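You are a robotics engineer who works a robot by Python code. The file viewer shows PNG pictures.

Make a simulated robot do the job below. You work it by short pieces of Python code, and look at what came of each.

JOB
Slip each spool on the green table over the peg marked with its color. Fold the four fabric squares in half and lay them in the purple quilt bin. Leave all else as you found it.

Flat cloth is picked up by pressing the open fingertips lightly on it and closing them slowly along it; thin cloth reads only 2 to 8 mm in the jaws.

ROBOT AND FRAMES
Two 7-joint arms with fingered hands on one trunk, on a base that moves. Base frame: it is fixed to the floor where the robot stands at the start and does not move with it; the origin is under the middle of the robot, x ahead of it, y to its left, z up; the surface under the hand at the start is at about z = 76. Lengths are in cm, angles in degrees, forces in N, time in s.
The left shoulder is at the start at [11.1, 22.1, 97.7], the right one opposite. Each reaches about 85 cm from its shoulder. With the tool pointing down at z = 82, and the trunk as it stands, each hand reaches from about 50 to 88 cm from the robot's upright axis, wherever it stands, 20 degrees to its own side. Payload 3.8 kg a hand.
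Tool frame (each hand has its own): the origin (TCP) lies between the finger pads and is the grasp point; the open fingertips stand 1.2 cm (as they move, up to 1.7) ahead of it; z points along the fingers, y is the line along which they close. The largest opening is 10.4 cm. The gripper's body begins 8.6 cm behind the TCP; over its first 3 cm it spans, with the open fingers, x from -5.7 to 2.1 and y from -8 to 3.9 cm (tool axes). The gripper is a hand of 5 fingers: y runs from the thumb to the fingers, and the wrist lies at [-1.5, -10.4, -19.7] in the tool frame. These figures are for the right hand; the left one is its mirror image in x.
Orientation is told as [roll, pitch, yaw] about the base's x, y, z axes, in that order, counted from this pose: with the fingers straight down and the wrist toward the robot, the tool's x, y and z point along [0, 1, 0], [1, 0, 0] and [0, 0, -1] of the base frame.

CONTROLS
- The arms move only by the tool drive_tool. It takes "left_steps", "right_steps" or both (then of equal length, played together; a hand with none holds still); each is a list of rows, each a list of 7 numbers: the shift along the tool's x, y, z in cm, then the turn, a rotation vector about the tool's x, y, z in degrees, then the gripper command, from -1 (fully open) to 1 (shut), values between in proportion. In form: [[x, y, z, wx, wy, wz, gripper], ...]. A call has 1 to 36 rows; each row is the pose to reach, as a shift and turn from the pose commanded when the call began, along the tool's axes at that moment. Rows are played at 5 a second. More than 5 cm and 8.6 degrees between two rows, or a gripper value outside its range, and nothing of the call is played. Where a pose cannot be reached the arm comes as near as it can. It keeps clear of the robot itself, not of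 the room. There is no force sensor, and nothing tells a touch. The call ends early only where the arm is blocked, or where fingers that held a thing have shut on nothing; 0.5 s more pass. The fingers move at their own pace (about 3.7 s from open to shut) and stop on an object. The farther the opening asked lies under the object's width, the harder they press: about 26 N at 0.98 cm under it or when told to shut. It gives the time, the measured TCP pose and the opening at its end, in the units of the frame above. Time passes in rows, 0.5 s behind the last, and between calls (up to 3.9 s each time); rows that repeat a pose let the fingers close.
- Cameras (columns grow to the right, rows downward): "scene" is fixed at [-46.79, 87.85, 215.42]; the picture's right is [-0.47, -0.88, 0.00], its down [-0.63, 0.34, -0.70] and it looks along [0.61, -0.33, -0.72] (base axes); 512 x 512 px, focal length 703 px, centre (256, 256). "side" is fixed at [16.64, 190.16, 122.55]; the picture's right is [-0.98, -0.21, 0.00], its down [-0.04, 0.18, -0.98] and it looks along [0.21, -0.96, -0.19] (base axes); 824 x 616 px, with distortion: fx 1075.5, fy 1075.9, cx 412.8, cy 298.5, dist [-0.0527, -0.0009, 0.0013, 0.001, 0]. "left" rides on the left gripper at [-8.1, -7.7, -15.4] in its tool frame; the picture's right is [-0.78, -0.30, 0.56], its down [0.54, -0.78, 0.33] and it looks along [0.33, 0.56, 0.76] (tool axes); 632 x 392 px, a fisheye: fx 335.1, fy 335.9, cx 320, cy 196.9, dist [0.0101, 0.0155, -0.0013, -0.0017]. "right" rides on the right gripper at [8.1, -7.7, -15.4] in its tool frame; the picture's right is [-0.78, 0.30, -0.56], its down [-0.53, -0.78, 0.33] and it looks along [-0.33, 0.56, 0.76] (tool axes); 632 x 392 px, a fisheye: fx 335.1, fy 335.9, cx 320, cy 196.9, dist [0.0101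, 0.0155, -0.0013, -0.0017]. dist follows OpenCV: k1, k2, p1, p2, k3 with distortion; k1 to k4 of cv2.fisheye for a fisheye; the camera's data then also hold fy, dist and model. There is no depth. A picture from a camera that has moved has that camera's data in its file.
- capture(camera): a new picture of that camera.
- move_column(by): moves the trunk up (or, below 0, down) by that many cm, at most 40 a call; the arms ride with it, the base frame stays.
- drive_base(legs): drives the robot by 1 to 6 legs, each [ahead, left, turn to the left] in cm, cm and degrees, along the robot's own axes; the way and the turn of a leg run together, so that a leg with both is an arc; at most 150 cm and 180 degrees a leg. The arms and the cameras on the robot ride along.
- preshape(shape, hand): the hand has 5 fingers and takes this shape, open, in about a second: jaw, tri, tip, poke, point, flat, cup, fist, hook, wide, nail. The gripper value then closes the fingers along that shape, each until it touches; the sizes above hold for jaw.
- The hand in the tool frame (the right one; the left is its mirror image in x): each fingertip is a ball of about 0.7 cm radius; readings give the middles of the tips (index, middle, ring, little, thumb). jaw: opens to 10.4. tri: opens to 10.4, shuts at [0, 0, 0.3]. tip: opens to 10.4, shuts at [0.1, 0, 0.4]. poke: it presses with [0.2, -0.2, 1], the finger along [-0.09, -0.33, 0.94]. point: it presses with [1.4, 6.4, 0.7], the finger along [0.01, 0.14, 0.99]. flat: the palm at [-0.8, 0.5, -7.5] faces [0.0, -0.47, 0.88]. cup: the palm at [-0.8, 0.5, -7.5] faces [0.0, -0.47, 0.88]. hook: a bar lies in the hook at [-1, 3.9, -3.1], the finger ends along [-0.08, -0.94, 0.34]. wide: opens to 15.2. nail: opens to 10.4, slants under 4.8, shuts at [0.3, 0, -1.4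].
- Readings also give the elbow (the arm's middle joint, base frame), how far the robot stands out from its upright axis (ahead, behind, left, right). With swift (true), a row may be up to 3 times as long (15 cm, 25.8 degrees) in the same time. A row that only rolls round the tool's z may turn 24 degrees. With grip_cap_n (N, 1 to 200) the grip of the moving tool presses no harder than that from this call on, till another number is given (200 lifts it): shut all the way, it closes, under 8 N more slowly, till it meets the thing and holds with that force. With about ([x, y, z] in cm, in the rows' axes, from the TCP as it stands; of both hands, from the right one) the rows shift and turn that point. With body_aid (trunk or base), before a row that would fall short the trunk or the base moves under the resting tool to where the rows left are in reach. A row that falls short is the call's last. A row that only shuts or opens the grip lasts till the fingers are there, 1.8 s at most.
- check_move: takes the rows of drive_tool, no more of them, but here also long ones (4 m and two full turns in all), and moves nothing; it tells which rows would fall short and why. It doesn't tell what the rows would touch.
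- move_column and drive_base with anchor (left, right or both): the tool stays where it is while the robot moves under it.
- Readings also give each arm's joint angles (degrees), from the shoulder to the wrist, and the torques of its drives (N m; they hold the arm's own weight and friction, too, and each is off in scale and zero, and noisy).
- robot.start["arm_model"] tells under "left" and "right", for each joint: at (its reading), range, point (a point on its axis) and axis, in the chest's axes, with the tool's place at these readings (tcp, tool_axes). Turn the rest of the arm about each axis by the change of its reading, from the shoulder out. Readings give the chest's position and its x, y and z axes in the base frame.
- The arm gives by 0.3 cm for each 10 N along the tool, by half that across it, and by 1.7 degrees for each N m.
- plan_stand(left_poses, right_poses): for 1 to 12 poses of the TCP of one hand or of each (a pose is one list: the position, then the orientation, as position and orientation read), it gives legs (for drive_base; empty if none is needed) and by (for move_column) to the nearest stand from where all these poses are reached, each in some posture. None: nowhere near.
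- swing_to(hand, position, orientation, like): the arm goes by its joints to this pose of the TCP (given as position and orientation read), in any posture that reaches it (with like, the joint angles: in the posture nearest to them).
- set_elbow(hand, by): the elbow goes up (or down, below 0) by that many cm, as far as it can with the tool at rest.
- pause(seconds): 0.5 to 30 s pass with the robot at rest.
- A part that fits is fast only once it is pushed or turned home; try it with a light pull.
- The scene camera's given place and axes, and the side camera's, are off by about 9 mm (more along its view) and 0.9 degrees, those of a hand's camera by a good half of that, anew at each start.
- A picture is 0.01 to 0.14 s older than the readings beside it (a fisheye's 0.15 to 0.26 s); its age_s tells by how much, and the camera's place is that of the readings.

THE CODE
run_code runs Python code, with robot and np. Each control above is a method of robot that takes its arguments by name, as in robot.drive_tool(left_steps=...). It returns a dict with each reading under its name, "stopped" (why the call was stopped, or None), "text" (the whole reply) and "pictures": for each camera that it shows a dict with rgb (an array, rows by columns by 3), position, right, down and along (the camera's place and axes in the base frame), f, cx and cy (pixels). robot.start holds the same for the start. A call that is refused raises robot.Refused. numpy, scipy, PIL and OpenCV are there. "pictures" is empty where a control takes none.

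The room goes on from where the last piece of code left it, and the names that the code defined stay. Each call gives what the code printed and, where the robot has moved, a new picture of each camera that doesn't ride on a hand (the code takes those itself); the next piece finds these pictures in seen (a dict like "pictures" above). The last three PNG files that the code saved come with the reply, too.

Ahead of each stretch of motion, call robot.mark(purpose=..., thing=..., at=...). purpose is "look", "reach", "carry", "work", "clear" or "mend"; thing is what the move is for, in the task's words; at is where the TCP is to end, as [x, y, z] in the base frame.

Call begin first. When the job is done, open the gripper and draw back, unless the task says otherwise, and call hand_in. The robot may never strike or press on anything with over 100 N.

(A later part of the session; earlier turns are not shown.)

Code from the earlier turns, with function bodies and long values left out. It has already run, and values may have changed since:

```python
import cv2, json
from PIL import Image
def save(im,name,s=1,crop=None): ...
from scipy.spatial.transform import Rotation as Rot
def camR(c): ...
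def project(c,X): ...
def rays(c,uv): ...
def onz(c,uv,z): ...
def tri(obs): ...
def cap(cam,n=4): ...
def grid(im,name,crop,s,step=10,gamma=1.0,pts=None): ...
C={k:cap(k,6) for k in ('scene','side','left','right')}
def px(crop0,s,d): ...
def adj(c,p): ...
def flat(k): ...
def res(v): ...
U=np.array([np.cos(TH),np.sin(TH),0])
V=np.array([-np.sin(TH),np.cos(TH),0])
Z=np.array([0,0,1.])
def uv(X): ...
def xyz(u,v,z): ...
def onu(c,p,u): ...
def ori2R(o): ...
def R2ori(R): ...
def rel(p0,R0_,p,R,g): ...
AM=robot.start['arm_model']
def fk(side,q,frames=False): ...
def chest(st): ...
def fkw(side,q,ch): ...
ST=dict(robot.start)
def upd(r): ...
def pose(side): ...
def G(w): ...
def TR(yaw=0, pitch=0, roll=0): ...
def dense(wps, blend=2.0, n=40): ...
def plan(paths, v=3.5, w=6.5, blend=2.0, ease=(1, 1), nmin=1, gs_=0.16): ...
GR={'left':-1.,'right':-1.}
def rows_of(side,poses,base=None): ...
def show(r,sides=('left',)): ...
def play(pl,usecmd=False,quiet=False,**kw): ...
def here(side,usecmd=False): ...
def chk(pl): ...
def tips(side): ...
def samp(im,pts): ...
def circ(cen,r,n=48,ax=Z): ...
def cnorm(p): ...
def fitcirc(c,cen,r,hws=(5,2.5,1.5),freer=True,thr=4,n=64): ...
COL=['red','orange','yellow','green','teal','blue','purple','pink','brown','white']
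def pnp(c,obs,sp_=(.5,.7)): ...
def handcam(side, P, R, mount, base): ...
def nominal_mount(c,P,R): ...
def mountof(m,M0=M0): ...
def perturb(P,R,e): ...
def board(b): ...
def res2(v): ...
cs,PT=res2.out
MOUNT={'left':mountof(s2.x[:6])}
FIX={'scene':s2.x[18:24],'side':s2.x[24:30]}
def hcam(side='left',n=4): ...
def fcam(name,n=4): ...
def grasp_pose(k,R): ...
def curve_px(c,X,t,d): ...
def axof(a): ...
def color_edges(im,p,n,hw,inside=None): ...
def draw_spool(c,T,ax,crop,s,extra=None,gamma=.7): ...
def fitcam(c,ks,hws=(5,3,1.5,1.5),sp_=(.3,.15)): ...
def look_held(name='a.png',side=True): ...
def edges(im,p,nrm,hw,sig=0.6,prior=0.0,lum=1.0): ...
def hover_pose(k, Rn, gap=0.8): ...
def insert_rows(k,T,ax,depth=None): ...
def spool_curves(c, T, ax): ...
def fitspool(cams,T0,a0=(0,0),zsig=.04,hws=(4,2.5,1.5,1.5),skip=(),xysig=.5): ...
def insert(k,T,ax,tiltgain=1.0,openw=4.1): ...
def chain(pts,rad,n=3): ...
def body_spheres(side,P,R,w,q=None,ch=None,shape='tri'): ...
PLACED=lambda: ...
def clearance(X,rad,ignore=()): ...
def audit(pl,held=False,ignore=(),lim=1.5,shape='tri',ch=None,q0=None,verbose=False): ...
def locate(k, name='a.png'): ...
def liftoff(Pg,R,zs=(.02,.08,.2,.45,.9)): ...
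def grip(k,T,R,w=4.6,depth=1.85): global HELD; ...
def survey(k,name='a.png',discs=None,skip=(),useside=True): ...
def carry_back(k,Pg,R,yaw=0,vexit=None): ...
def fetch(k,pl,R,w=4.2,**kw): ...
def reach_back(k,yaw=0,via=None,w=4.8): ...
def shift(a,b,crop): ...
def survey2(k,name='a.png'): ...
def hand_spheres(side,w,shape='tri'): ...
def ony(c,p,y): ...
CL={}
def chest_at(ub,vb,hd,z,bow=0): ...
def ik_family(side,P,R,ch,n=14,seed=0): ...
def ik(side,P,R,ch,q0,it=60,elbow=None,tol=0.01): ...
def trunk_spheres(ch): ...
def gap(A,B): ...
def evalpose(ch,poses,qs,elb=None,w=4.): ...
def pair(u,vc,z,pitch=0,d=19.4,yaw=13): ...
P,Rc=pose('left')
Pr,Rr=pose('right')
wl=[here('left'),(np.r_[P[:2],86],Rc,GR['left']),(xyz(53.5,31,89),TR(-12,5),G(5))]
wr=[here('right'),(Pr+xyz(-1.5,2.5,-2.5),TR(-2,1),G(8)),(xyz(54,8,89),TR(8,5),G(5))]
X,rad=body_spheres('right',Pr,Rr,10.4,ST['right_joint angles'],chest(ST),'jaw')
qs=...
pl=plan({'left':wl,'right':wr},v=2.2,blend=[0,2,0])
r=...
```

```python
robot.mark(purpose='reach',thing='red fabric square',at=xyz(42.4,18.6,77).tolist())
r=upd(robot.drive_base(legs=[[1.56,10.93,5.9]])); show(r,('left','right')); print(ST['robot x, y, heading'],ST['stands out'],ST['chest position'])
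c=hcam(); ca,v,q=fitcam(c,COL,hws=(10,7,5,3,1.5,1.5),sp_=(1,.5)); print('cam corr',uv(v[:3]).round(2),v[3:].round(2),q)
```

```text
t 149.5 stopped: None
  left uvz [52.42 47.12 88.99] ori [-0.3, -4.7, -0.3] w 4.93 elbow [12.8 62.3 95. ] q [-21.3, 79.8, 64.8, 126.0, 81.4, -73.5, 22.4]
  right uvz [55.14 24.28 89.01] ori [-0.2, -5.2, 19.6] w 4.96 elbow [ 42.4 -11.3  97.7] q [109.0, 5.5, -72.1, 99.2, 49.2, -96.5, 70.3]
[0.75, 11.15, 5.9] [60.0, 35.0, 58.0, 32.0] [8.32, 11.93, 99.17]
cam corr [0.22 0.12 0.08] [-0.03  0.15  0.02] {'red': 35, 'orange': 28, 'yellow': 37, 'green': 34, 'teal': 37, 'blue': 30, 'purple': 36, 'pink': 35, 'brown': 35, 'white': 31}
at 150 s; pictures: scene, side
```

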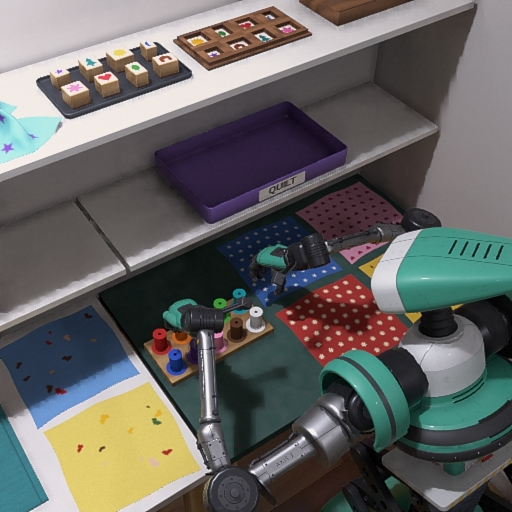

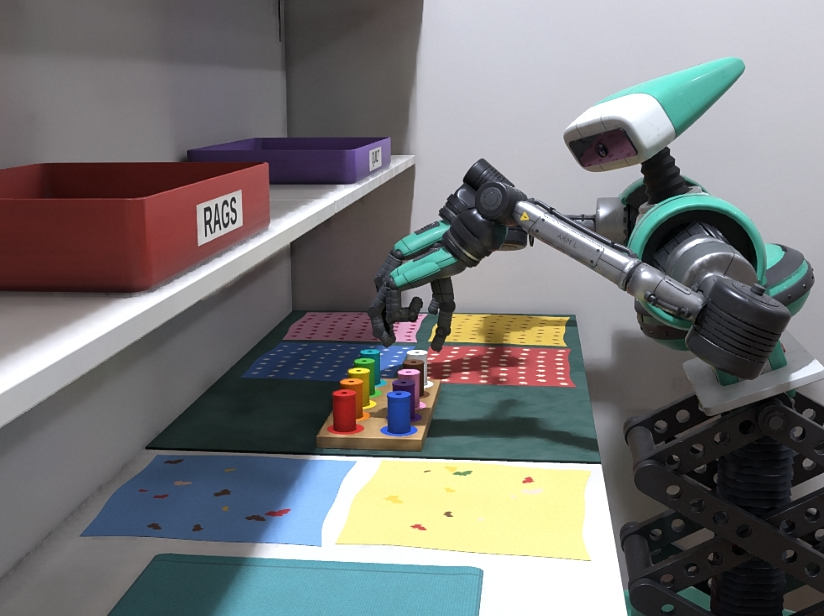

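```python
r=upd(robot.move_column(by=16,anchor='both')); show(r,('left','right')); print(ST['trunk travel left (down, up)'],uv(ST['chest position']).round(1),ST['chest axes'])
cr=cap('right',6); P,R=pose('right'); MR0=nominal_mount(cr,P,R)
grid(cr['rgb'],'a.png',(0,0,632,392),2.4,step=20,gamma=.7,pts=project(cr,np.vstack([np.mean(v,0) for v in CL.values()]+[tips('right')])))
```

```text
t 152.6 stopped: None
  left uvz [52.41 47.14 88.83] ori [-0.3, -4.7, -0.1] w 4.93 elbow [ 11.3  62.1 116.7] q [-44.6, 93.7, 35.7, 114.3, 61.6, -37.2, 36.2]
  right uvz [55.17 24.3  88.86] ori [-0.3, -5.2, 19.7] w 4.96 elbow [ 35.1 -11.7 109.9] q [84.2, 6.6, -90.6, 86.7, 37.1, -72.4, 73.7]
[-24.1, 21.5] [  2.8  11.1 116.8] [[0.9877, 0.0961, -0.1232], [-0.0969, 0.9953, -0.0002], [0.1226, 0.0121, 0.9924]]
at 153 s; pictures: scene, side, a.png
```

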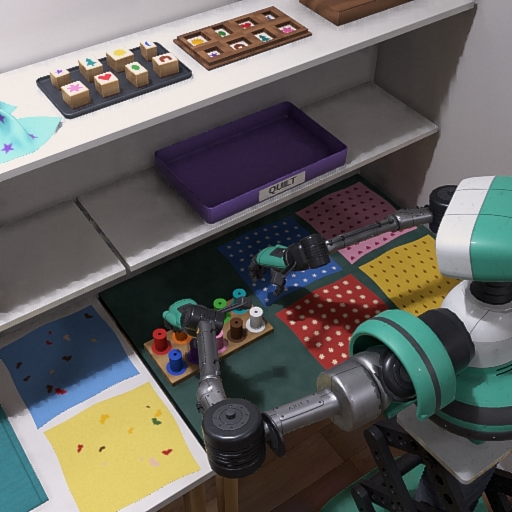

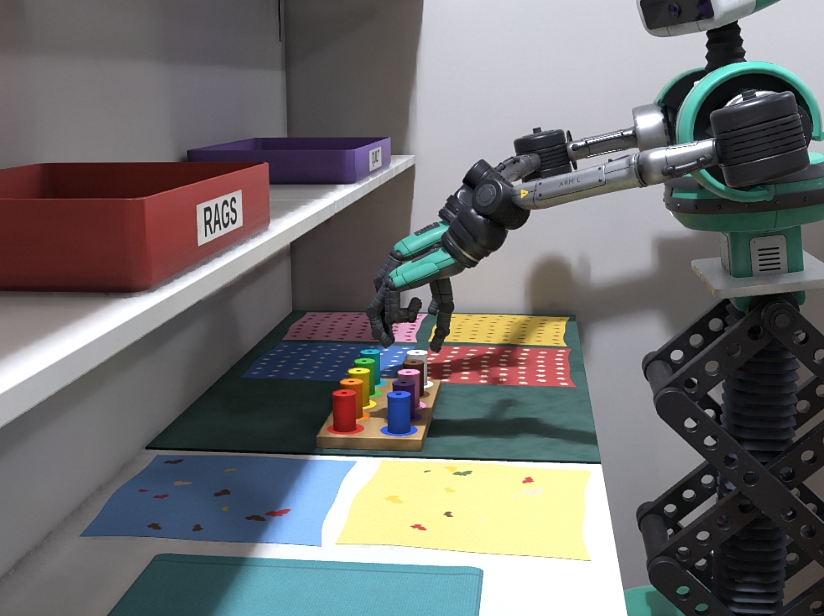

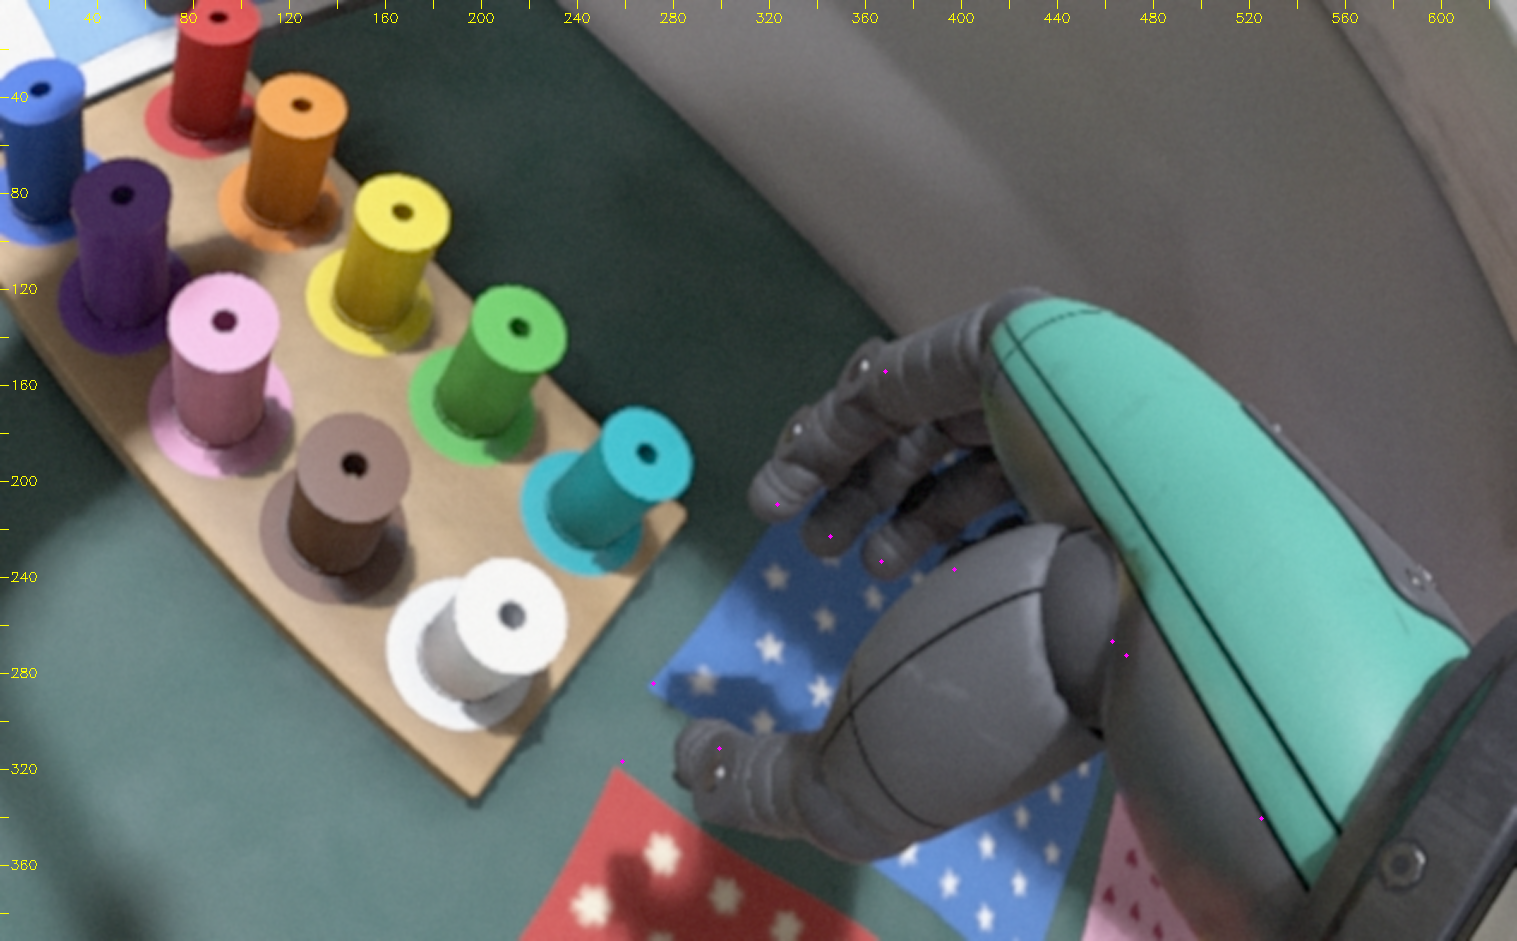

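```python
P,R=pose('right'); crn=handcam('right',P,R,MR0,cr)
ob={'red':(218,17),'orange':(302,104),'yellow':(402,211),'green':(519,327),'teal':(646,453),'blue':(39,89),'purple':(122,195),'pink':(224,321),'brown':(354,464),'white':(511,615)}
ca,v,e=pnp(crn,[(PT['d_'+k]+[0,0,5],np.array(p)/2.4-.5) for k,p in ob.items()]); print(uv(v[:3]).round(2),v[3:].round(2),abs(e).max().round(1))
ca2,v2,q=fitcam(ca,COL,hws=(3,2,1.5,1.5),sp_=(.5,.5)); print(uv(v2[:3]).round(2),v2[3:].round(2),q)
ca2['position']=ca2['position']-xyz(.2,.1,.05)
MOUNT['right']=nominal_mount(ca2,P,R); print(MOUNT['right'][0].round(2),MOUNT['left'][0].round(2))
print('tips px',project(handcam('right',P,R,MOUNT['right'],cr),tips('right'))[[0,1,2,4]].round(1))
def topview(c,ur,vr,z=75.95,s=12,gamma=.7,marks=True):
    us=ur[1]-(np.arange(int((ur[1]-ur[0])*s))+.5)/s; vs=vr[1]-(np.arange(int((vr[1]-vr[0])*s))+.5)/s
    X=us[:,None,None]*U+vs[None,:,None]*V+z*Z; p=project(c,X.reshape(-1,3)).reshape(len(us),len(vs),2).astype(np.float32)
    im=cv2.remap(np.asarray(c['rgb'],np.float32),p[...,0],p[...,1],cv2.INTER_CUBIC,borderValue=0)
    im=(255*(np.clip(im,0,255)/255)**gamma).astype(np.uint8).copy()
    if marks:
        for u_ in range(int(np.ceil(ur[0]/5))*5,int(ur[1])+1,5):
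            y=int((ur[1]-u_)*s); cv2.putText(im,str(u_),(2,y+4),0,.45,(255,255,0),1)
            for v_ in range(int(np.ceil(vr[0]/5))*5,int(vr[1])+1,5): cv2.drawMarker(im,(int((vr[1]-v_)*s),y),(0,255,255),cv2.MARKER_CROSS,5,1)
        for v_ in range(int(np.ceil(vr[0]/5))*5,int(vr[1])+1,5): cv2.putText(im,str(v_),(int((vr[1]-v_)*s)-8,12),0,.45,(255,255,0),1)
    return im
Image.fromarray(topview(adj(C['scene2'],FIX['scene']),(25,88),(-36,26),s=16)).save('a.png')
Image.fromarray(topview(adj(C['side2'],FIX['side']),(25,88),(-36,26),s=12)).save('b.png')
```

```text
[ 1.03 -0.75 -0.66] [0.63 0.84 0.09] 1.7
[-0.15  0.06 -0.06] [-0.02 -0.45 -0.09] {'red': 29, 'orange': 27, 'yellow': 32, 'green': 33, 'teal': 36, 'blue': 13, 'purple': 27, 'pink': 23, 'brown': 28, 'white': 28}
[  7.17  -7.31 -14.6 ] [ -8.13  -8.   -15.59]
tips px [[320.8 202.7]
 [344.5 217. ]
 [367.2 228.3]
 [294.2 310.7]]
at 153 s; pictures: a.png, b.png
```

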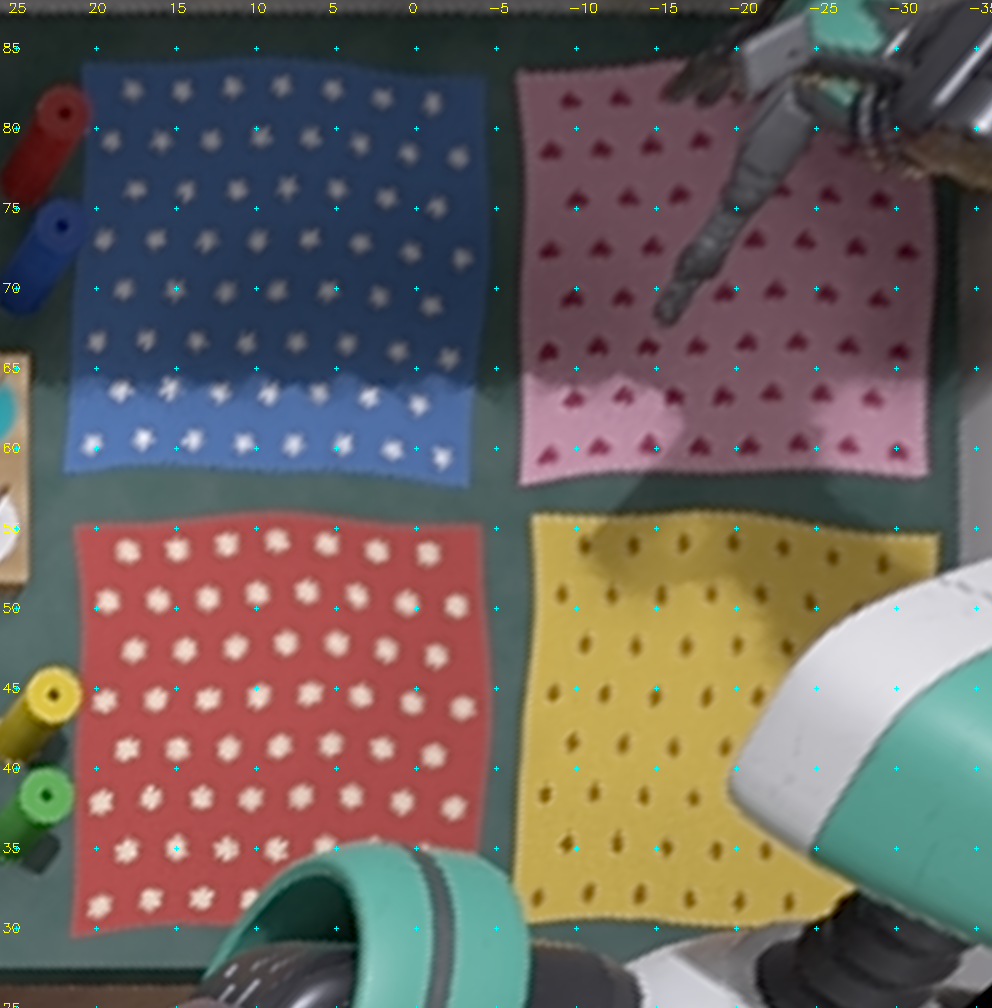

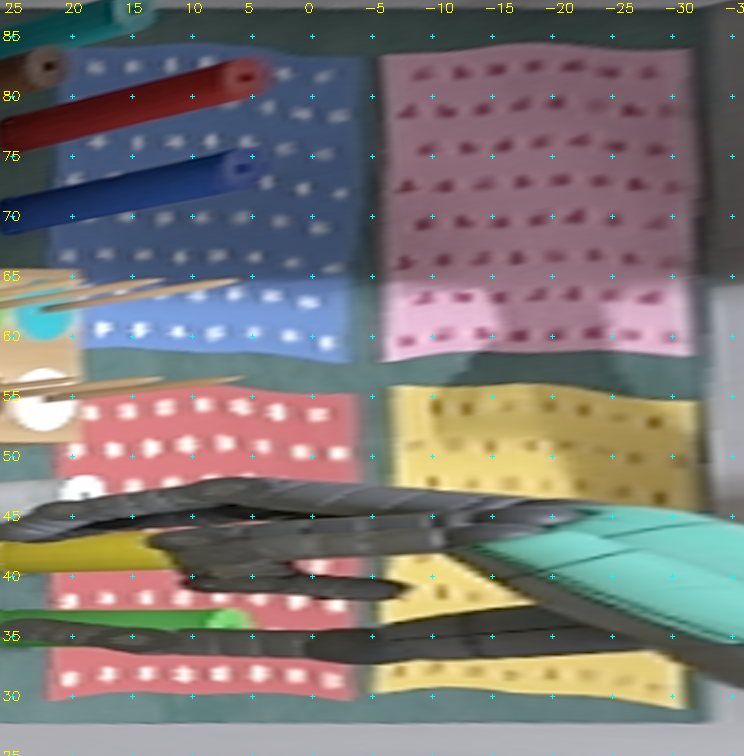

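```python
robot.mark(purpose='reach',thing='red fabric square',at=xyz(42.4,-1.7,77).tolist())
r=upd(robot.preshape(shape='tri',hand='right')); GR['right']=-1.
r=upd(robot.set_elbow(hand='right',by=-14)); show(r,('right',))
def two(wps):
    return {'left':[w[0] for w in wps],'right':[w[1] for w in wps]}
def audit2(pl,lim=3,ignore=()):
    ch=chest(ST); qs={s:ST[s+'_joint angles'] for s in pl}; worst={}; em=0; lo={s:np.full(7,999.) for s in pl}; hi={s:np.full(7,-999.) for s in pl}
    for i in range(len(next(iter(pl.values())))):
        B={}
        for s in pl:
            P,R,g=pl[s][i]; q,e=ik(s,P,R,ch,qs[s]); qs[s]=q; em=max(em,e); lo[s]=np.minimum(lo[s],q); hi[s]=np.maximum(hi[s],q)
            B[s]=body_spheres(s,P,R,10.4*(1-g)/2,q,ch)
            for k,v in clearance(*B[s],ignore).items():
                if v<worst.get(s[0]+':'+k,(99,))[0]: worst[s[0]+':'+k]=(round(float(v),1),i)
        for s in ('left','right'):
            if s not in B: B[s]=body_spheres(s,*pose(s),ST[s+'_grip_width'],ST[s+'_joint angles'],ch)
        v=gap(B['left'],B['right'])
        if v<worst.get('arms',(99,))[0]: worst['arms']=(round(float(v),1),i)
    print(i+1,'rows; ik err',round(em,1),{k:v for k,v in worst.items() if v[0]<lim})
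    for s in pl: print('  ',s,'q min',lo[s].round(0),'max',hi[s].round(0),'elbow end',uv(fkw(s,qs[s],ch)[2][3]).round(0))
YW=13; WP=4.4
PL=xyz(42.7,18.0,0); PR=xyz(42.4,-1.7,0)
wps=[(here('left'),here('right')),((xyz(45,24,87),TR(-YW,2),G(WP)),(xyz(45.5,3.5,87),TR(YW,2),G(WP))),((PL+[0,0,80.5],TR(-YW),G(WP)),(PR+[0,0,80.5],TR(YW),G(WP))),((PL+[0,0,78],TR(-YW),G(WP)),(PR+[0,0,78],TR(YW),G(WP)))]
pl=plan(two(wps),v=[3.2,2.5,1.3],blend=[0,5,1.2,0]); pl['right']=[(p,R,G(WP)) for p,R,g in pl['right']]; print(chk(pl)); audit2(pl)
```

```text
t 155.1 stopped: None
  right uvz [55.22 24.23 88.97] ori [-0.2, -5.1, 19.8] w 10.28 elbow [27.2 -6.1 96.3] q [49.0, -5.4, -52.5, 86.5, 3.0, -83.9, 41.7]
left hand would fall short: row 13, 14, 15 (row 13: joint 1, 2 at its end (1 is at the shoulder); short by 0.9 cm and 0.0 degrees; another posture of the arm reaches the last pose; with body_aid the robot looks for a place from which the rows are in reach)
15 rows; ik err 3.8 {'l:table': (1.2, 14), 'r:table': (1.2, 14), 'r:wall': (-1.3, 12), 'arms': (2.7, 14)}
   left q min [-63.  95.  35. 116.  23. -54.  40.] max [-45. 141.  46. 133.  59. -38. 112.] elbow end [ 30.  50. 122.]
   right q min [ 10.  -3. -52.  90.   3. -90.  37.] max [ 48.  42. -35. 131.  16. -71.  41.] elbow end [ 10. -29.  94.]
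at 155 s; pictures: scene, side
```

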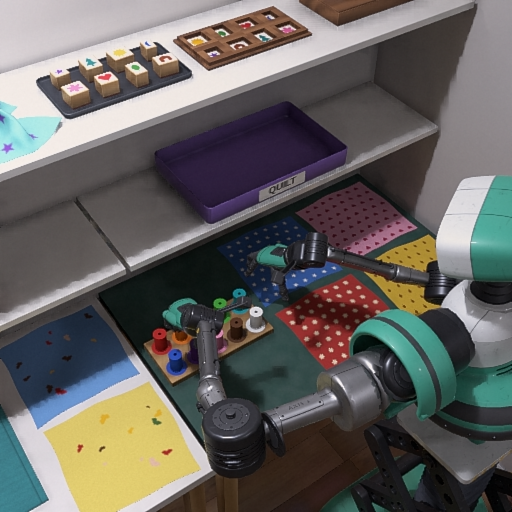

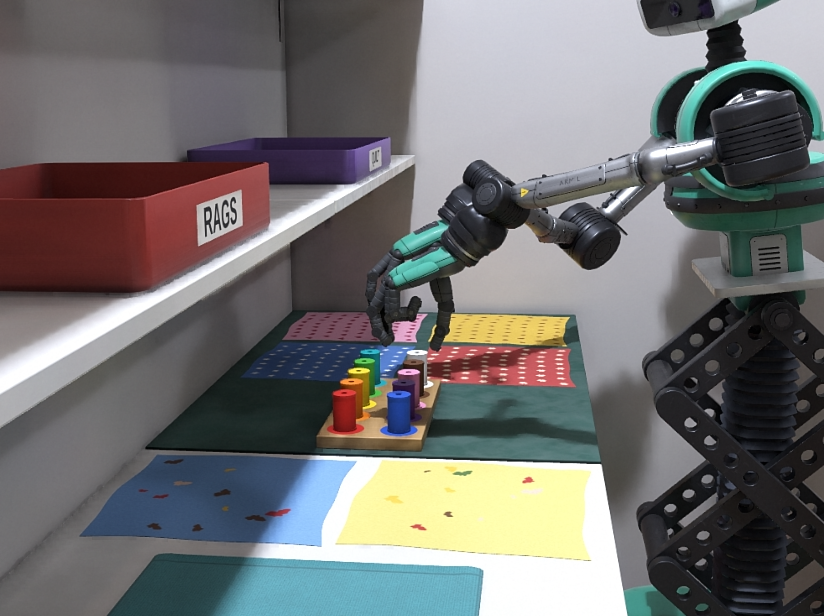

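```python
ch=chest(ST); HZ=82.
qR,e=ik('right',PR+[0,0,HZ],TR(YW),ch,[0,18,-20,127,5,-80,16],it=90,elbow=xyz(9,-15,86)); print(qR.round(0),e,uv(fkw('right',qR,ch)[2][3]).round(1))
qL,e=ik('left',PL+[0,0,HZ],TR(-YW),ch,[5,25,-25,127,8,-80,22],it=90,elbow=xyz(10,43,88)); print(qL.round(0),e,uv(fkw('left',qL,ch)[2][3]).round(1))
def sim_swing(side,q1,other):
    q0=np.array(ST[side+'_joint angles'])
    for t in np.linspace(0,1,9):
        q=q0+(q1-q0)*t; P,R,pts,_=fkw(side,q,ch); B=body_spheres(side,P,R,6,q,ch); cl=clearance(*B); k=min(cl,key=cl.get)
        print(side,uv(P).round(0),R2ori(R).round(0),'elbow',uv(pts[3]).round(0),k,round(cl[k],1),'arms',round(gap(B,other),1))
sim_swing('right',qR,body_spheres('left',*pose('left'),5,ST['left_joint angles'],ch))
sim_swing('left',qL,body_spheres('right',PR+[0,0,HZ],TR(YW),5,qR,ch))
```

```text
[ -2.  11. -15. 133.   5. -84.   8.] 2.203440840317136e-14 [  4.7 -16.   87.6]
[  9.  21. -32. 129.   3. -85.  28.] 3.518721908702316e-14 [10.5 42.3 88.9]
right [55. 24. 89.] [-0. -5. 20.] elbow [27. -6. 96.] p_teal 5.9 arms 5.6
right [54. 22. 88.] [ 3. -3. 20.] elbow [25. -7. 94.] p_white 5.5 arms 8.3
right [53. 20. 87.] [ 5. -2. 21.] elbow [23. -9. 92.] p_white 5.8 arms 11.4
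right [51. 17. 85.] [ 6. -1. 21.] elbow [ 20. -10.  90.] p_white 7.7 arms 14.8
right [50. 13. 84.] [ 7. -1. 20.] elbow [ 17. -11.  89.] table 7.5 arms 18.3
right [48. 10. 83.] [ 7. -1. 20.] elbow [ 14. -12.  88.] table 6.5 arms 21.9
right [47.  6. 83.] [ 5. -0. 19.] elbow [ 11. -14.  88.] table 5.8 arms 25.6
right [45.  2. 82.] [ 3. -0. 19.] elbow [  8. -15.  87.] table 5.3 arms 29.2
right [42. -2. 82.] [-0. -0. 19.] elbow [  5. -16.  88.] table 5.2 arms 32.7
left [52. 47. 89.] [-0. -5. -0.] elbow [ 11.  62. 117.] p_purple 5.7 arms 32.7
left [49. 51. 85.] [ 3. -1.  4.] elbow [  8.  62. 114.] p_blue 1.9 arms 33.7
left [45. 52. 82.] [4. 2. 7.] elbow [  5.  62. 110.] p_blue 1.7 arms 33.3
left [43. 50. 78.] [5. 5. 8.] elbow [  4.  60. 106.] table 1.1 arms 31.3
left [41. 46. 76.] [4. 7. 8.] elbow [  3.  58. 101.] table -1.6 arms 27.7
left [41. 40. 75.] [3. 8. 6.] elbow [ 4. 55. 97.] table -2.4 arms 22.8
left [41. 33. 75.] [1. 7. 2.] elbow [ 5. 51. 93.] table -2.2 arms 16.6
left [42. 25. 78.] [ 0.  4. -2.] elbow [ 8. 47. 91.] table 0.5 arms 9.7
left [43. 18. 82.] [ 0.  0. -7.] elbow [10. 42. 89.] table 5.2 arms 2.7
at 155 s; pictures: none, as the robot has not moved
```

```python
r=upd(robot.swing_to(hand='right',position=(PR+[0,0,HZ]).tolist(),orientation=R2ori(TR(YW)).tolist(),like=qR.tolist())); show(r,('right',))
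robot.mark(purpose='reach',thing='red fabric square',at=(PL+[0,0,77]).tolist())
r=upd(robot.set_elbow(hand='left',by=-26)); show(r,('left',))
wps=[(here('left'),here('right')),((xyz(45,25,86.5),TR(-YW,2),G(WP)),(PR+[0,0,81],TR(YW),G(WP))),((PL+[0,0,80.5],TR(-YW),G(WP)),(PR+[0,0,79.5],TR(YW),G(WP))),((PL+[0,0,78],TR(-YW),G(WP)),(PR+[0,0,78],TR(YW),G(WP)))]
pl=plan(two(wps),v=[3.2,2.5,1.3],blend=[0,5,1.2,0]); pl['right']=[(p,R,G(WP)) for p,R,g in pl['right']]; print(chk(pl)); audit2(pl)
```

```text
t 157.1 stopped: None
  right uvz [42.4  -1.76 82.02] ori [0.1, -0.1, 18.9] w 10.28 elbow [  4.6 -16.2  87.7] q [-2.1, 11.6, -15.3, 132.8, 4.7, -83.6, 7.8]
t 158.0 stopped: None
  left uvz [52.39 47.14 88.95] ori [-0.3, -4.7, -0.1] w 4.93 elbow [ 11.2  62.2 116.4] q [-46.0, 93.1, 37.7, 114.6, 61.9, -37.8, 35.5]
left hand would fall short: row 13, 14, 15 (row 13: joint 1, 2 at its end (1 is at the shoulder); short by 0.7 cm and 0.0 degrees; another posture of the arm reaches the last pose; with body_aid the robot looks for a place from which the rows are in reach)
15 rows; ik err 3.8 {'l:table': (1.2, 14), 'r:table': (1.2, 14), 'arms': (2.7, 14)}
   left q min [-64.  94.  36. 117.  23. -54.  39.] max [-46. 140.  46. 133.  59. -38. 110.] elbow end [ 30.  51. 122.]
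   right q min [ -5.  12. -16. 129.   4. -84.   8.] max [ -2.  12. -15. 133.   5. -76.   8.] elbow end [  3. -16.  88.]
at 158 s; pictures: scene, side
```

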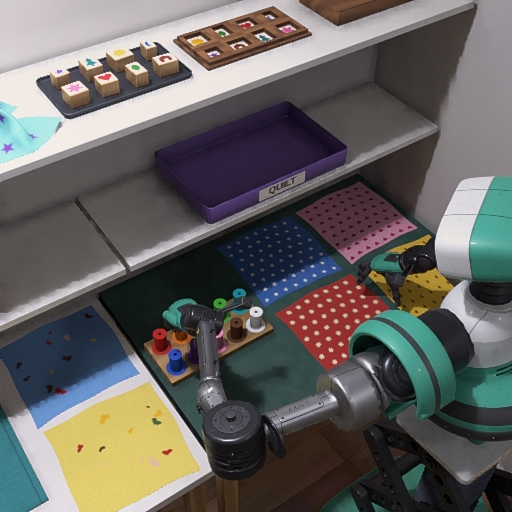

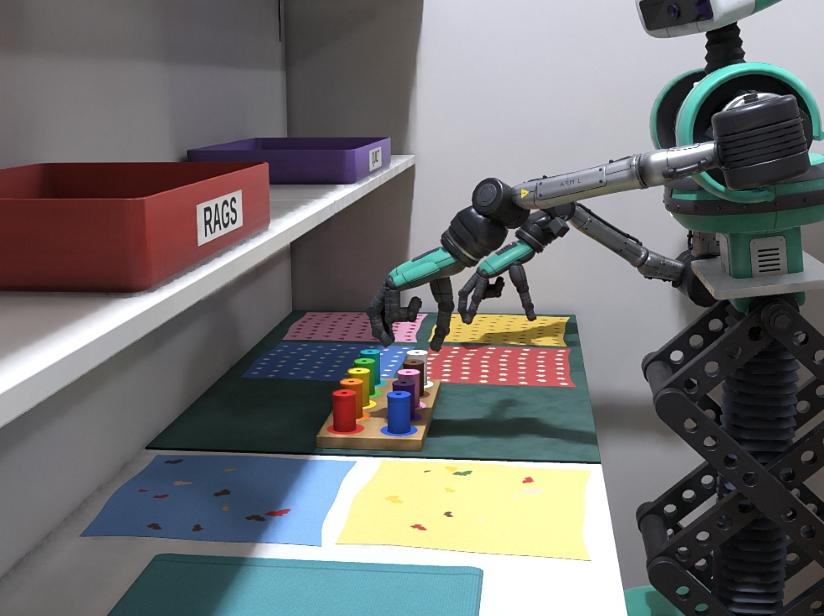

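```python
ch=chest(ST); other=body_spheres('right',*pose('right'),10,ST['right_joint angles'],ch); q0=np.array(ST['left_joint angles'])
for tgt in [(46,26,92),(46,26,96),(47,30,94),(48,34,94)]:
  for el in [(10,50,92),(12,58,100),(14,60,105)]:
    q1,e=ik('left',xyz(*tgt),TR(-YW,3),ch,[20,45,-35,125,25,-75,40],it=90,elbow=xyz(*el)); zmin=999; cmin=99
    for t in np.linspace(0,1,11):
        q=q0+(q1-q0)*t; P,R,pts,_=fkw('left',q,ch); zmin=min(zmin,P[2]); cmin=min(cmin,min(clearance(*body_spheres('left',P,R,5,q,ch)).values()))
    q=q1
    for t in np.linspace(0,1,8): q,e2=ik('left',xyz(*tgt)*(1-t)+t*(PL+[0,0,77]),TR(-YW),ch,q)
    print(tgt,el,q1.round(0),round(e,1),'zmin',round(zmin,1),'clear',round(cmin,1),'at cloth',q.round(0),uv(fkw('left',q,ch)[2][3]).round(0))
```

```text
(46, 26, 92) (10, 50, 92) [ 20.  33. -18. 136.  26. -93.  26.] 0.0 zmin 84.5 clear 3.1 at cloth [  9.  27. -37. 124.   3. -76.  34.] [10. 45. 90.]
(46, 26, 92) (12, 58, 100) [ 32.  53. -33. 136.  36. -83.  43.] 0.0 zmin 86.4 clear 3.4 at cloth [ 24.  39. -53. 124.   9. -75.  50.] [16. 50. 94.]
(46, 26, 92) (14, 60, 105) [ 45.  61. -46. 136.  40. -77.  51.] 0.0 zmin 87.3 clear 3.8 at cloth [ 35.  44. -64. 124.  13. -73.  59.] [19. 52. 97.]
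(46, 26, 96) (10, 50, 92) [  26.   32.  -17.  137.   30. -100.   27.] 0.0 zmin 86.4 clear 4.0 at cloth [ 10.  28. -38. 124.   4. -76.  35.] [11. 45. 90.]
(46, 26, 96) (12, 58, 100) [ 38.  52. -30. 137.  42. -89.  43.] 0.0 zmin 88.3 clear 4.9 at cloth [ 25.  40. -54. 124.  10. -75.  51.] [16. 50. 94.]
(46, 26, 96) (14, 60, 105) [ 49.  60. -42. 137.  46. -82.  50.] 0.0 zmin 89.0 clear 5.4 at cloth [ 35.  44. -64. 124.  13. -73.  59.] [19. 52. 97.]
(47, 30, 94) (10, 50, 92) [ 19.  34.  -9. 135.  32. -94.  20.] 0.0 zmin 86.8 clear 4.2 at cloth [  8.  25. -35. 124.   2. -77.  32.] [10. 44. 89.]
(47, 30, 94) (12, 58, 100) [ 27.  55. -20. 135.  43. -82.  36.] 0.0 zmin 88.5 clear 5.0 at cloth [ 20.  37. -48. 124.   8. -75.  46.] [14. 49. 93.]
(47, 30, 94) (14, 60, 105) [ 36.  65. -31. 135.  47. -75.  43.] 0.0 zmin 89.0 clear 5.5 at cloth [ 28.  41. -57. 124.  11. -74.  53.] [17. 51. 95.]
(48, 34, 94) (10, 50, 92) [ 17.  35.  -1. 132.  37. -93.  14.] 0.0 zmin 88.1 clear 5.0 at cloth [  6.  22. -33. 124.   1. -77.  29.] [ 9. 43. 89.]
(48, 34, 94) (12, 58, 100) [ 19.  56. -10. 132.  47. -79.  28.] 0.0 zmin 89.0 clear 5.6 at cloth [ 17.  34. -45. 124.   7. -76.  43.] [13. 48. 92.]
(48, 34, 94) (14, 60, 105) [ 25.  67. -18. 132.  51. -72.  35.] 0.0 zmin 89.0 clear 5.6 at cloth [ 22.  38. -51. 124.   9. -75.  48.] [15. 49. 93.]
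at 158 s; pictures: none, as the robot has not moved
```

```python
tgt=xyz(46,26,92); q1,e=ik('left',tgt,TR(-YW,3),ch,[20,33,-18,136,26,-93,26],it=90,elbow=xyz(10,51,93))
r=upd(robot.swing_to(hand='left',position=tgt.tolist(),orientation=R2ori(TR(-YW,3)).tolist(),like=q1.tolist())); show(r,('left',))
wps=[(here('left'),here('right')),((PL+[0,0,81.5],TR(-YW),G(WP)),(PR+[0,0,79.8],TR(YW),G(WP))),((PL+[0,0,78],TR(-YW),G(WP)),(PR+[0,0,78],TR(YW),G(WP)))]
pl=plan(two(wps),v=[2.0,1.0],blend=[0,1.5,0]); pl['right']=[(p,R,G(WP)) for p,R,g in pl['right']]; t=chk(pl); print(t); audit2(pl)
if t.startswith('every'):
    r=play(pl)
    s=fcam('side',6); cl=hcam('left'); cr=hcam('right')
    grid(s['rgb'],'a.png',(420,320,560,400),10,gamma=.6,pts=project(s,np.vstack([tips('left')[[0,1,4]],tips('right')[[0,1,4]]])))
    Image.fromarray(np.hstack([topview(cl,(26,60),(-8,26),s=20),topview(cr,(26,60),(-12,22),s=20)])).save('b.png')
```

```text
t 161.1 stopped: None
  left uvz [46.02 26.04 92.05] ori [0.0, -3.1, -6.7] w 4.93 elbow [15.5 50.3 94.2] q [21.6, 38.2, -20.4, 136.1, 28.4, -90.8, 30.6]
every row is in reach
12 rows; ik err 0.0 {'l:table': (1.2, 11), 'r:table': (1.2, 11), 'arms': (2.7, 11)}
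   left q min [ 14.  30. -41. 125.   6. -90.  31.] max [ 21.  38. -22. 136.  27. -78.  38.] elbow end [12. 46. 91.]
   right q min [ -5.  12. -16. 128.   4. -84.   8.] max [ -2.  12. -15. 133.   5. -76.   8.] elbow end [  3. -16.  88.]
t 163.8 stopped: None
  left uvz [42.66 17.98 77.96] ori [0.0, 0.0, -7.2] w 4.41 elbow [12.  46.3 90.5] q [13.2, 30.5, -40.4, 125.4, 5.5, -77.8, 37.8]
  right uvz [42.37 -1.69 78.  ] ori [0.0, 0.1, 18.9] w 4.35 elbow [  3.2 -16.4  87.6] q [-5.1, 12.2, -15.9, 128.5, 3.7, -76.4, 8.0]
at 164 s; pictures: scene, side, a.png, b.png
```

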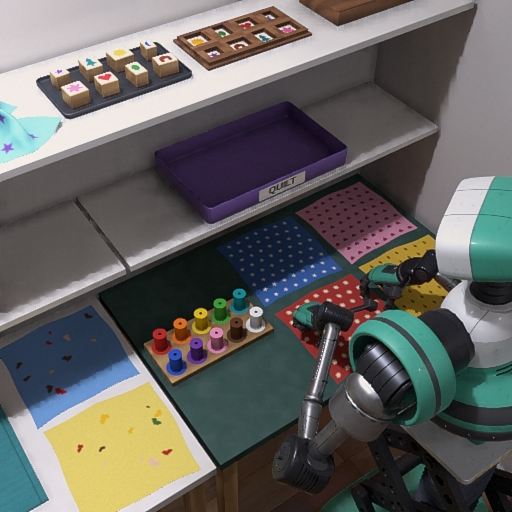

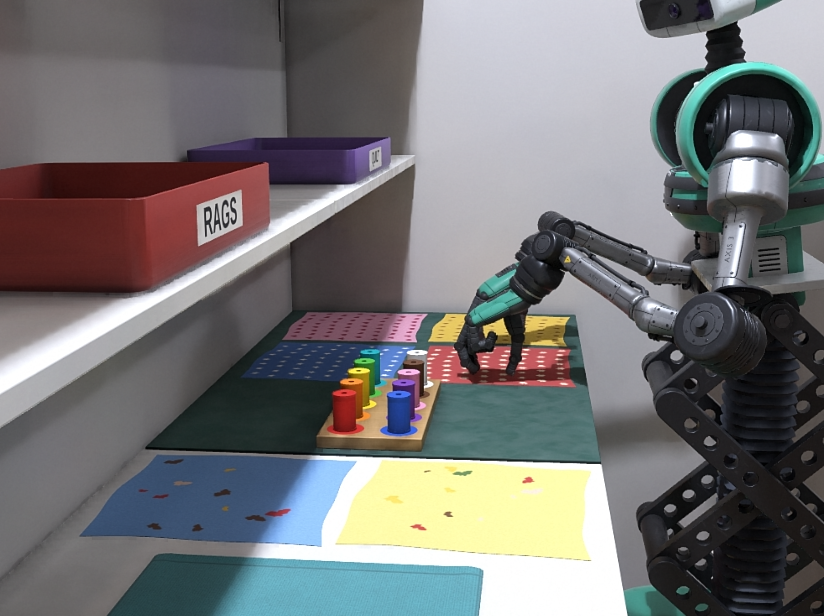

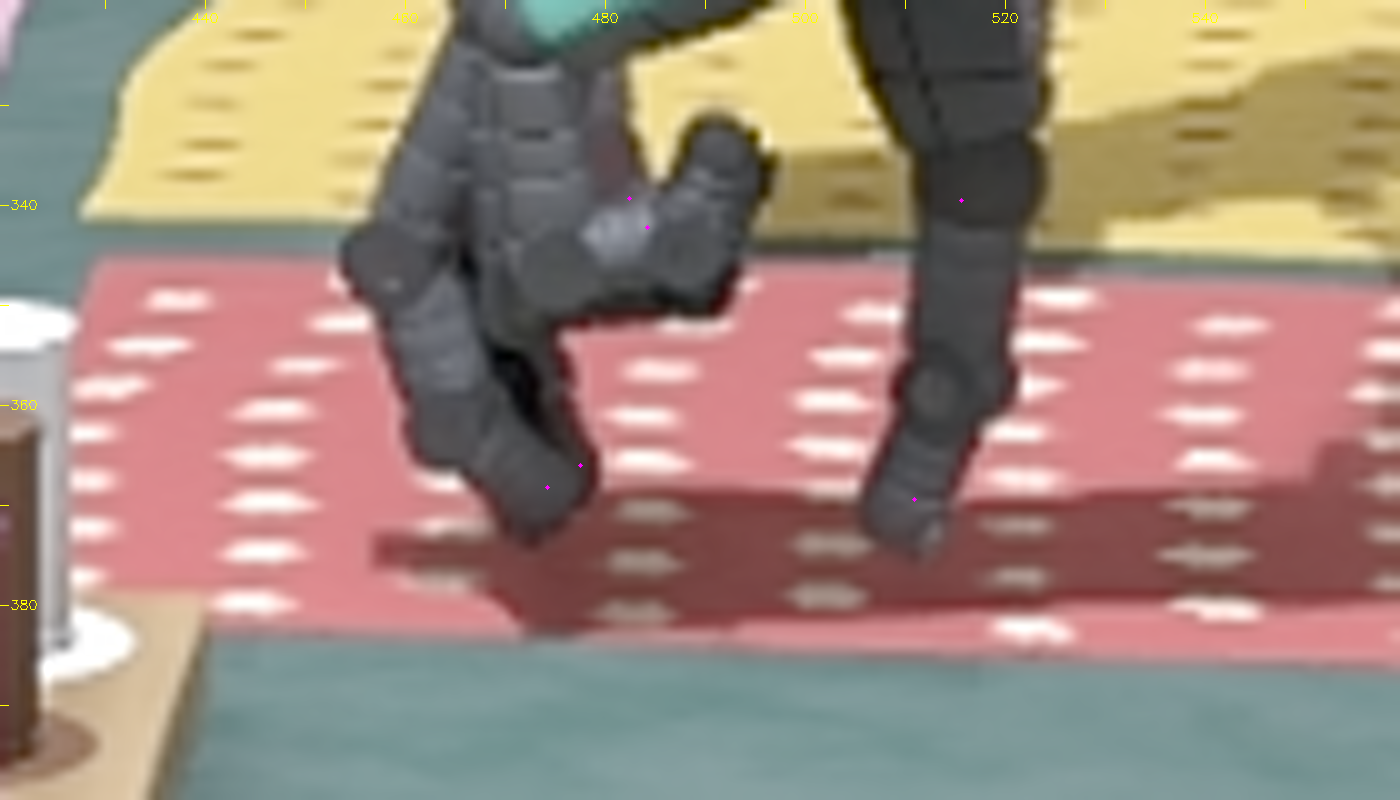

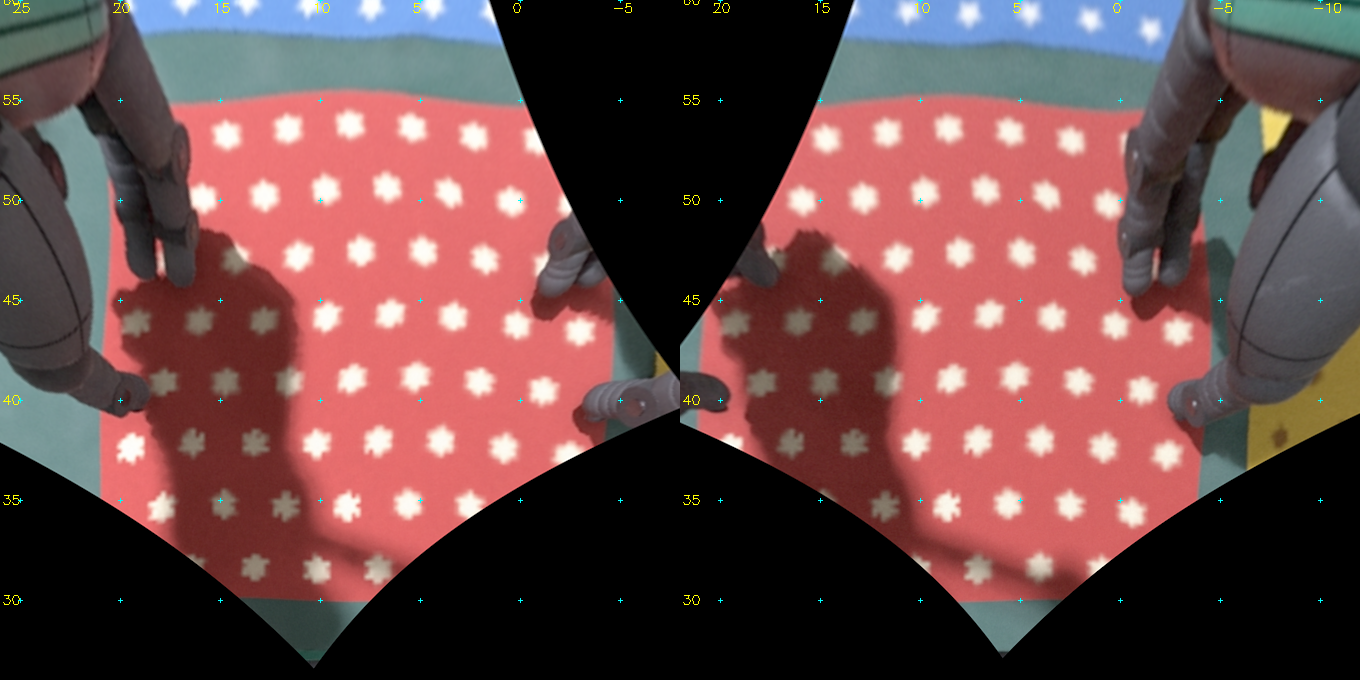

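```python
def pinch_rows(P,R,z0,zp,w0=WP,step=.5):
    P=np.r_[P[:2],0]
    rows=[(P+[0,0,z],R,G(w0)) for z in (z0-(z0-zp)*.55,zp+.15,zp)]
    ws=list(np.arange(w0-step,1.25,-step))
    return rows,[(P+[0,0,zp],R,G(w)) for w in ws]+[(P+[0,0,zp],R,1.)]
PL=xyz(42.4,18.0,0); PR=xyz(42.0,-1.7,0); ZL,ZR=76.72,76.85
dl,clz=pinch_rows(PL,TR(-YW),78,ZL); dr,crz=pinch_rows(PR,TR(YW),78,ZR)
tq0={s:np.array(ST[s+'_joint torques']) for s in ('left','right')}
robot.mark(purpose='reach',thing='red fabric square',at=(PL+[0,0,ZL]).tolist())
r=play({'left':dl,'right':dr})
def force(side,tq0):
    P,R,pts,axs=fkw(side,ST[side+'_joint angles'],chest(ST)); J=np.cross(axs,P-pts)/100
    return uv(np.linalg.lstsq(J,-(np.array(ST[side+'_joint torques'])-tq0[side]),rcond=None)[0]).round(1)
for s_ in ('left','right'): print(s_,force(s_,tq0),ST[s_+'_fingertips'])
```

```text
t 164.9 stopped: None
  left uvz [42.38 17.98 77.06] ori [0.0, -0.2, -7.1] w 4.42 elbow [11.5 46.3 90.5] q [12.1, 30.7, -40.7, 124.6, 4.5, -76.1, 38.3]
  right uvz [41.96 -1.7  77.07] ori [0.0, 0.0, 18.9] w 4.35 elbow [  2.6 -16.6  87.7] q [-6.4, 12.5, -16.0, 127.8, 3.3, -74.5, 8.1]
left [-2.7  1.8  9.9] [[-0.87, 2.92, 0.44], [0.94, 2.95, 0.37], [2.48, -0.65, -5.54], [3.69, -0.76, -6.15], [0.01, -2.94, 0.31]]
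right [-1.4 -1.2  4.6] [[0.83, 2.89, 0.34], [-0.92, 2.9, 0.34], [-2.5, -0.68, -5.57], [-3.67, -0.85, -6.15], [0.1, -2.98, 0.35]]
at 165 s; pictures: scene, side
```

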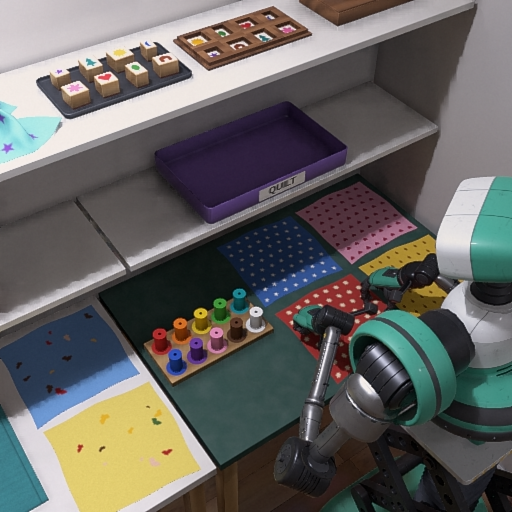

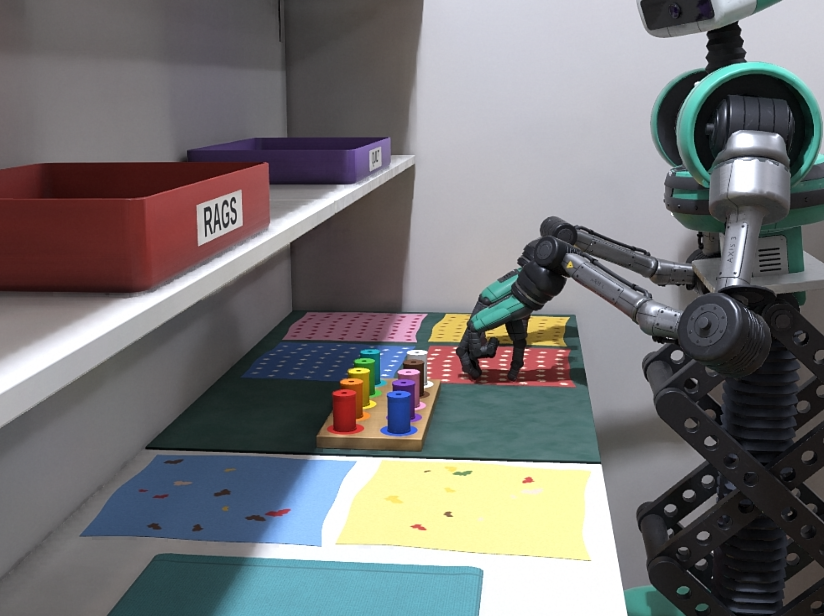

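```python
r=play({'left':clz,'right':crz},usecmd=True,grip_cap_n=200)
for s_ in ('left','right'): print(s_,force(s_,tq0),ST[s_+'_fingertips'])
def look3(name='a.png',crop=None,g=.7):
    s=fcam('side',3); cl=hcam('left',3); cr=hcam('right',3); P,_=pose('left'); ps=project(s,P)[0].astype(int)
    x0=int(np.clip(ps[0]-110,0,824-220)); y0=int(np.clip(ps[1]-60,0,616-196))
    a=grid(s['rgb'],None,crop or (x0,y0,x0+220,y0+196),4,gamma=g,step=0)
    b=np.vstack([grid(cl['rgb'],None,(0,0,632,392),1,gamma=g,step=0),grid(cr['rgb'],None,(0,0,632,392),1,gamma=g,step=0)])
    Image.fromarray(np.hstack([a,b])).save(name); return s,cl,cr
s,cl,cr=look3()
Image.fromarray(np.hstack([grid(cl['rgb'],None,(270,180,450,340),4,step=0),grid(cr['rgb'],None,(190,180,370,340),4,step=0)])).save('b.png')
```

```text
t 167.9 stopped: None
  left uvz [42.42 17.95 76.95] ori [0.0, -0.3, -7.1] w 0.76 elbow [11.4 46.4 90.5] q [12.0, 30.7, -40.8, 124.6, 4.3, -75.7, 38.4]
  right uvz [42.02 -1.75 76.98] ori [0.0, -0.1, 18.9] w 0.69 elbow [  2.5 -16.5  87.7] q [-6.6, 12.5, -15.9, 127.8, 3.3, -74.2, 8.1]
left [0.1 0.3 8.3] [[-0.77, 1.2, 0.33], [0.92, 0.48, 0.1], [2.51, -0.68, -5.88], [3.54, -0.84, -6.43], [-0.17, 0.41, -0.19]]
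right [-1.4 -1.2  5.7] [[0.95, 0.89, 0.3], [-0.95, 0.52, 0.13], [-2.52, -0.42, -6.52], [-3.7, -0.59, -7.03], [0.16, -0.43, -0.04]]
at 168 s; pictures: scene, side, a.png, b.png
```

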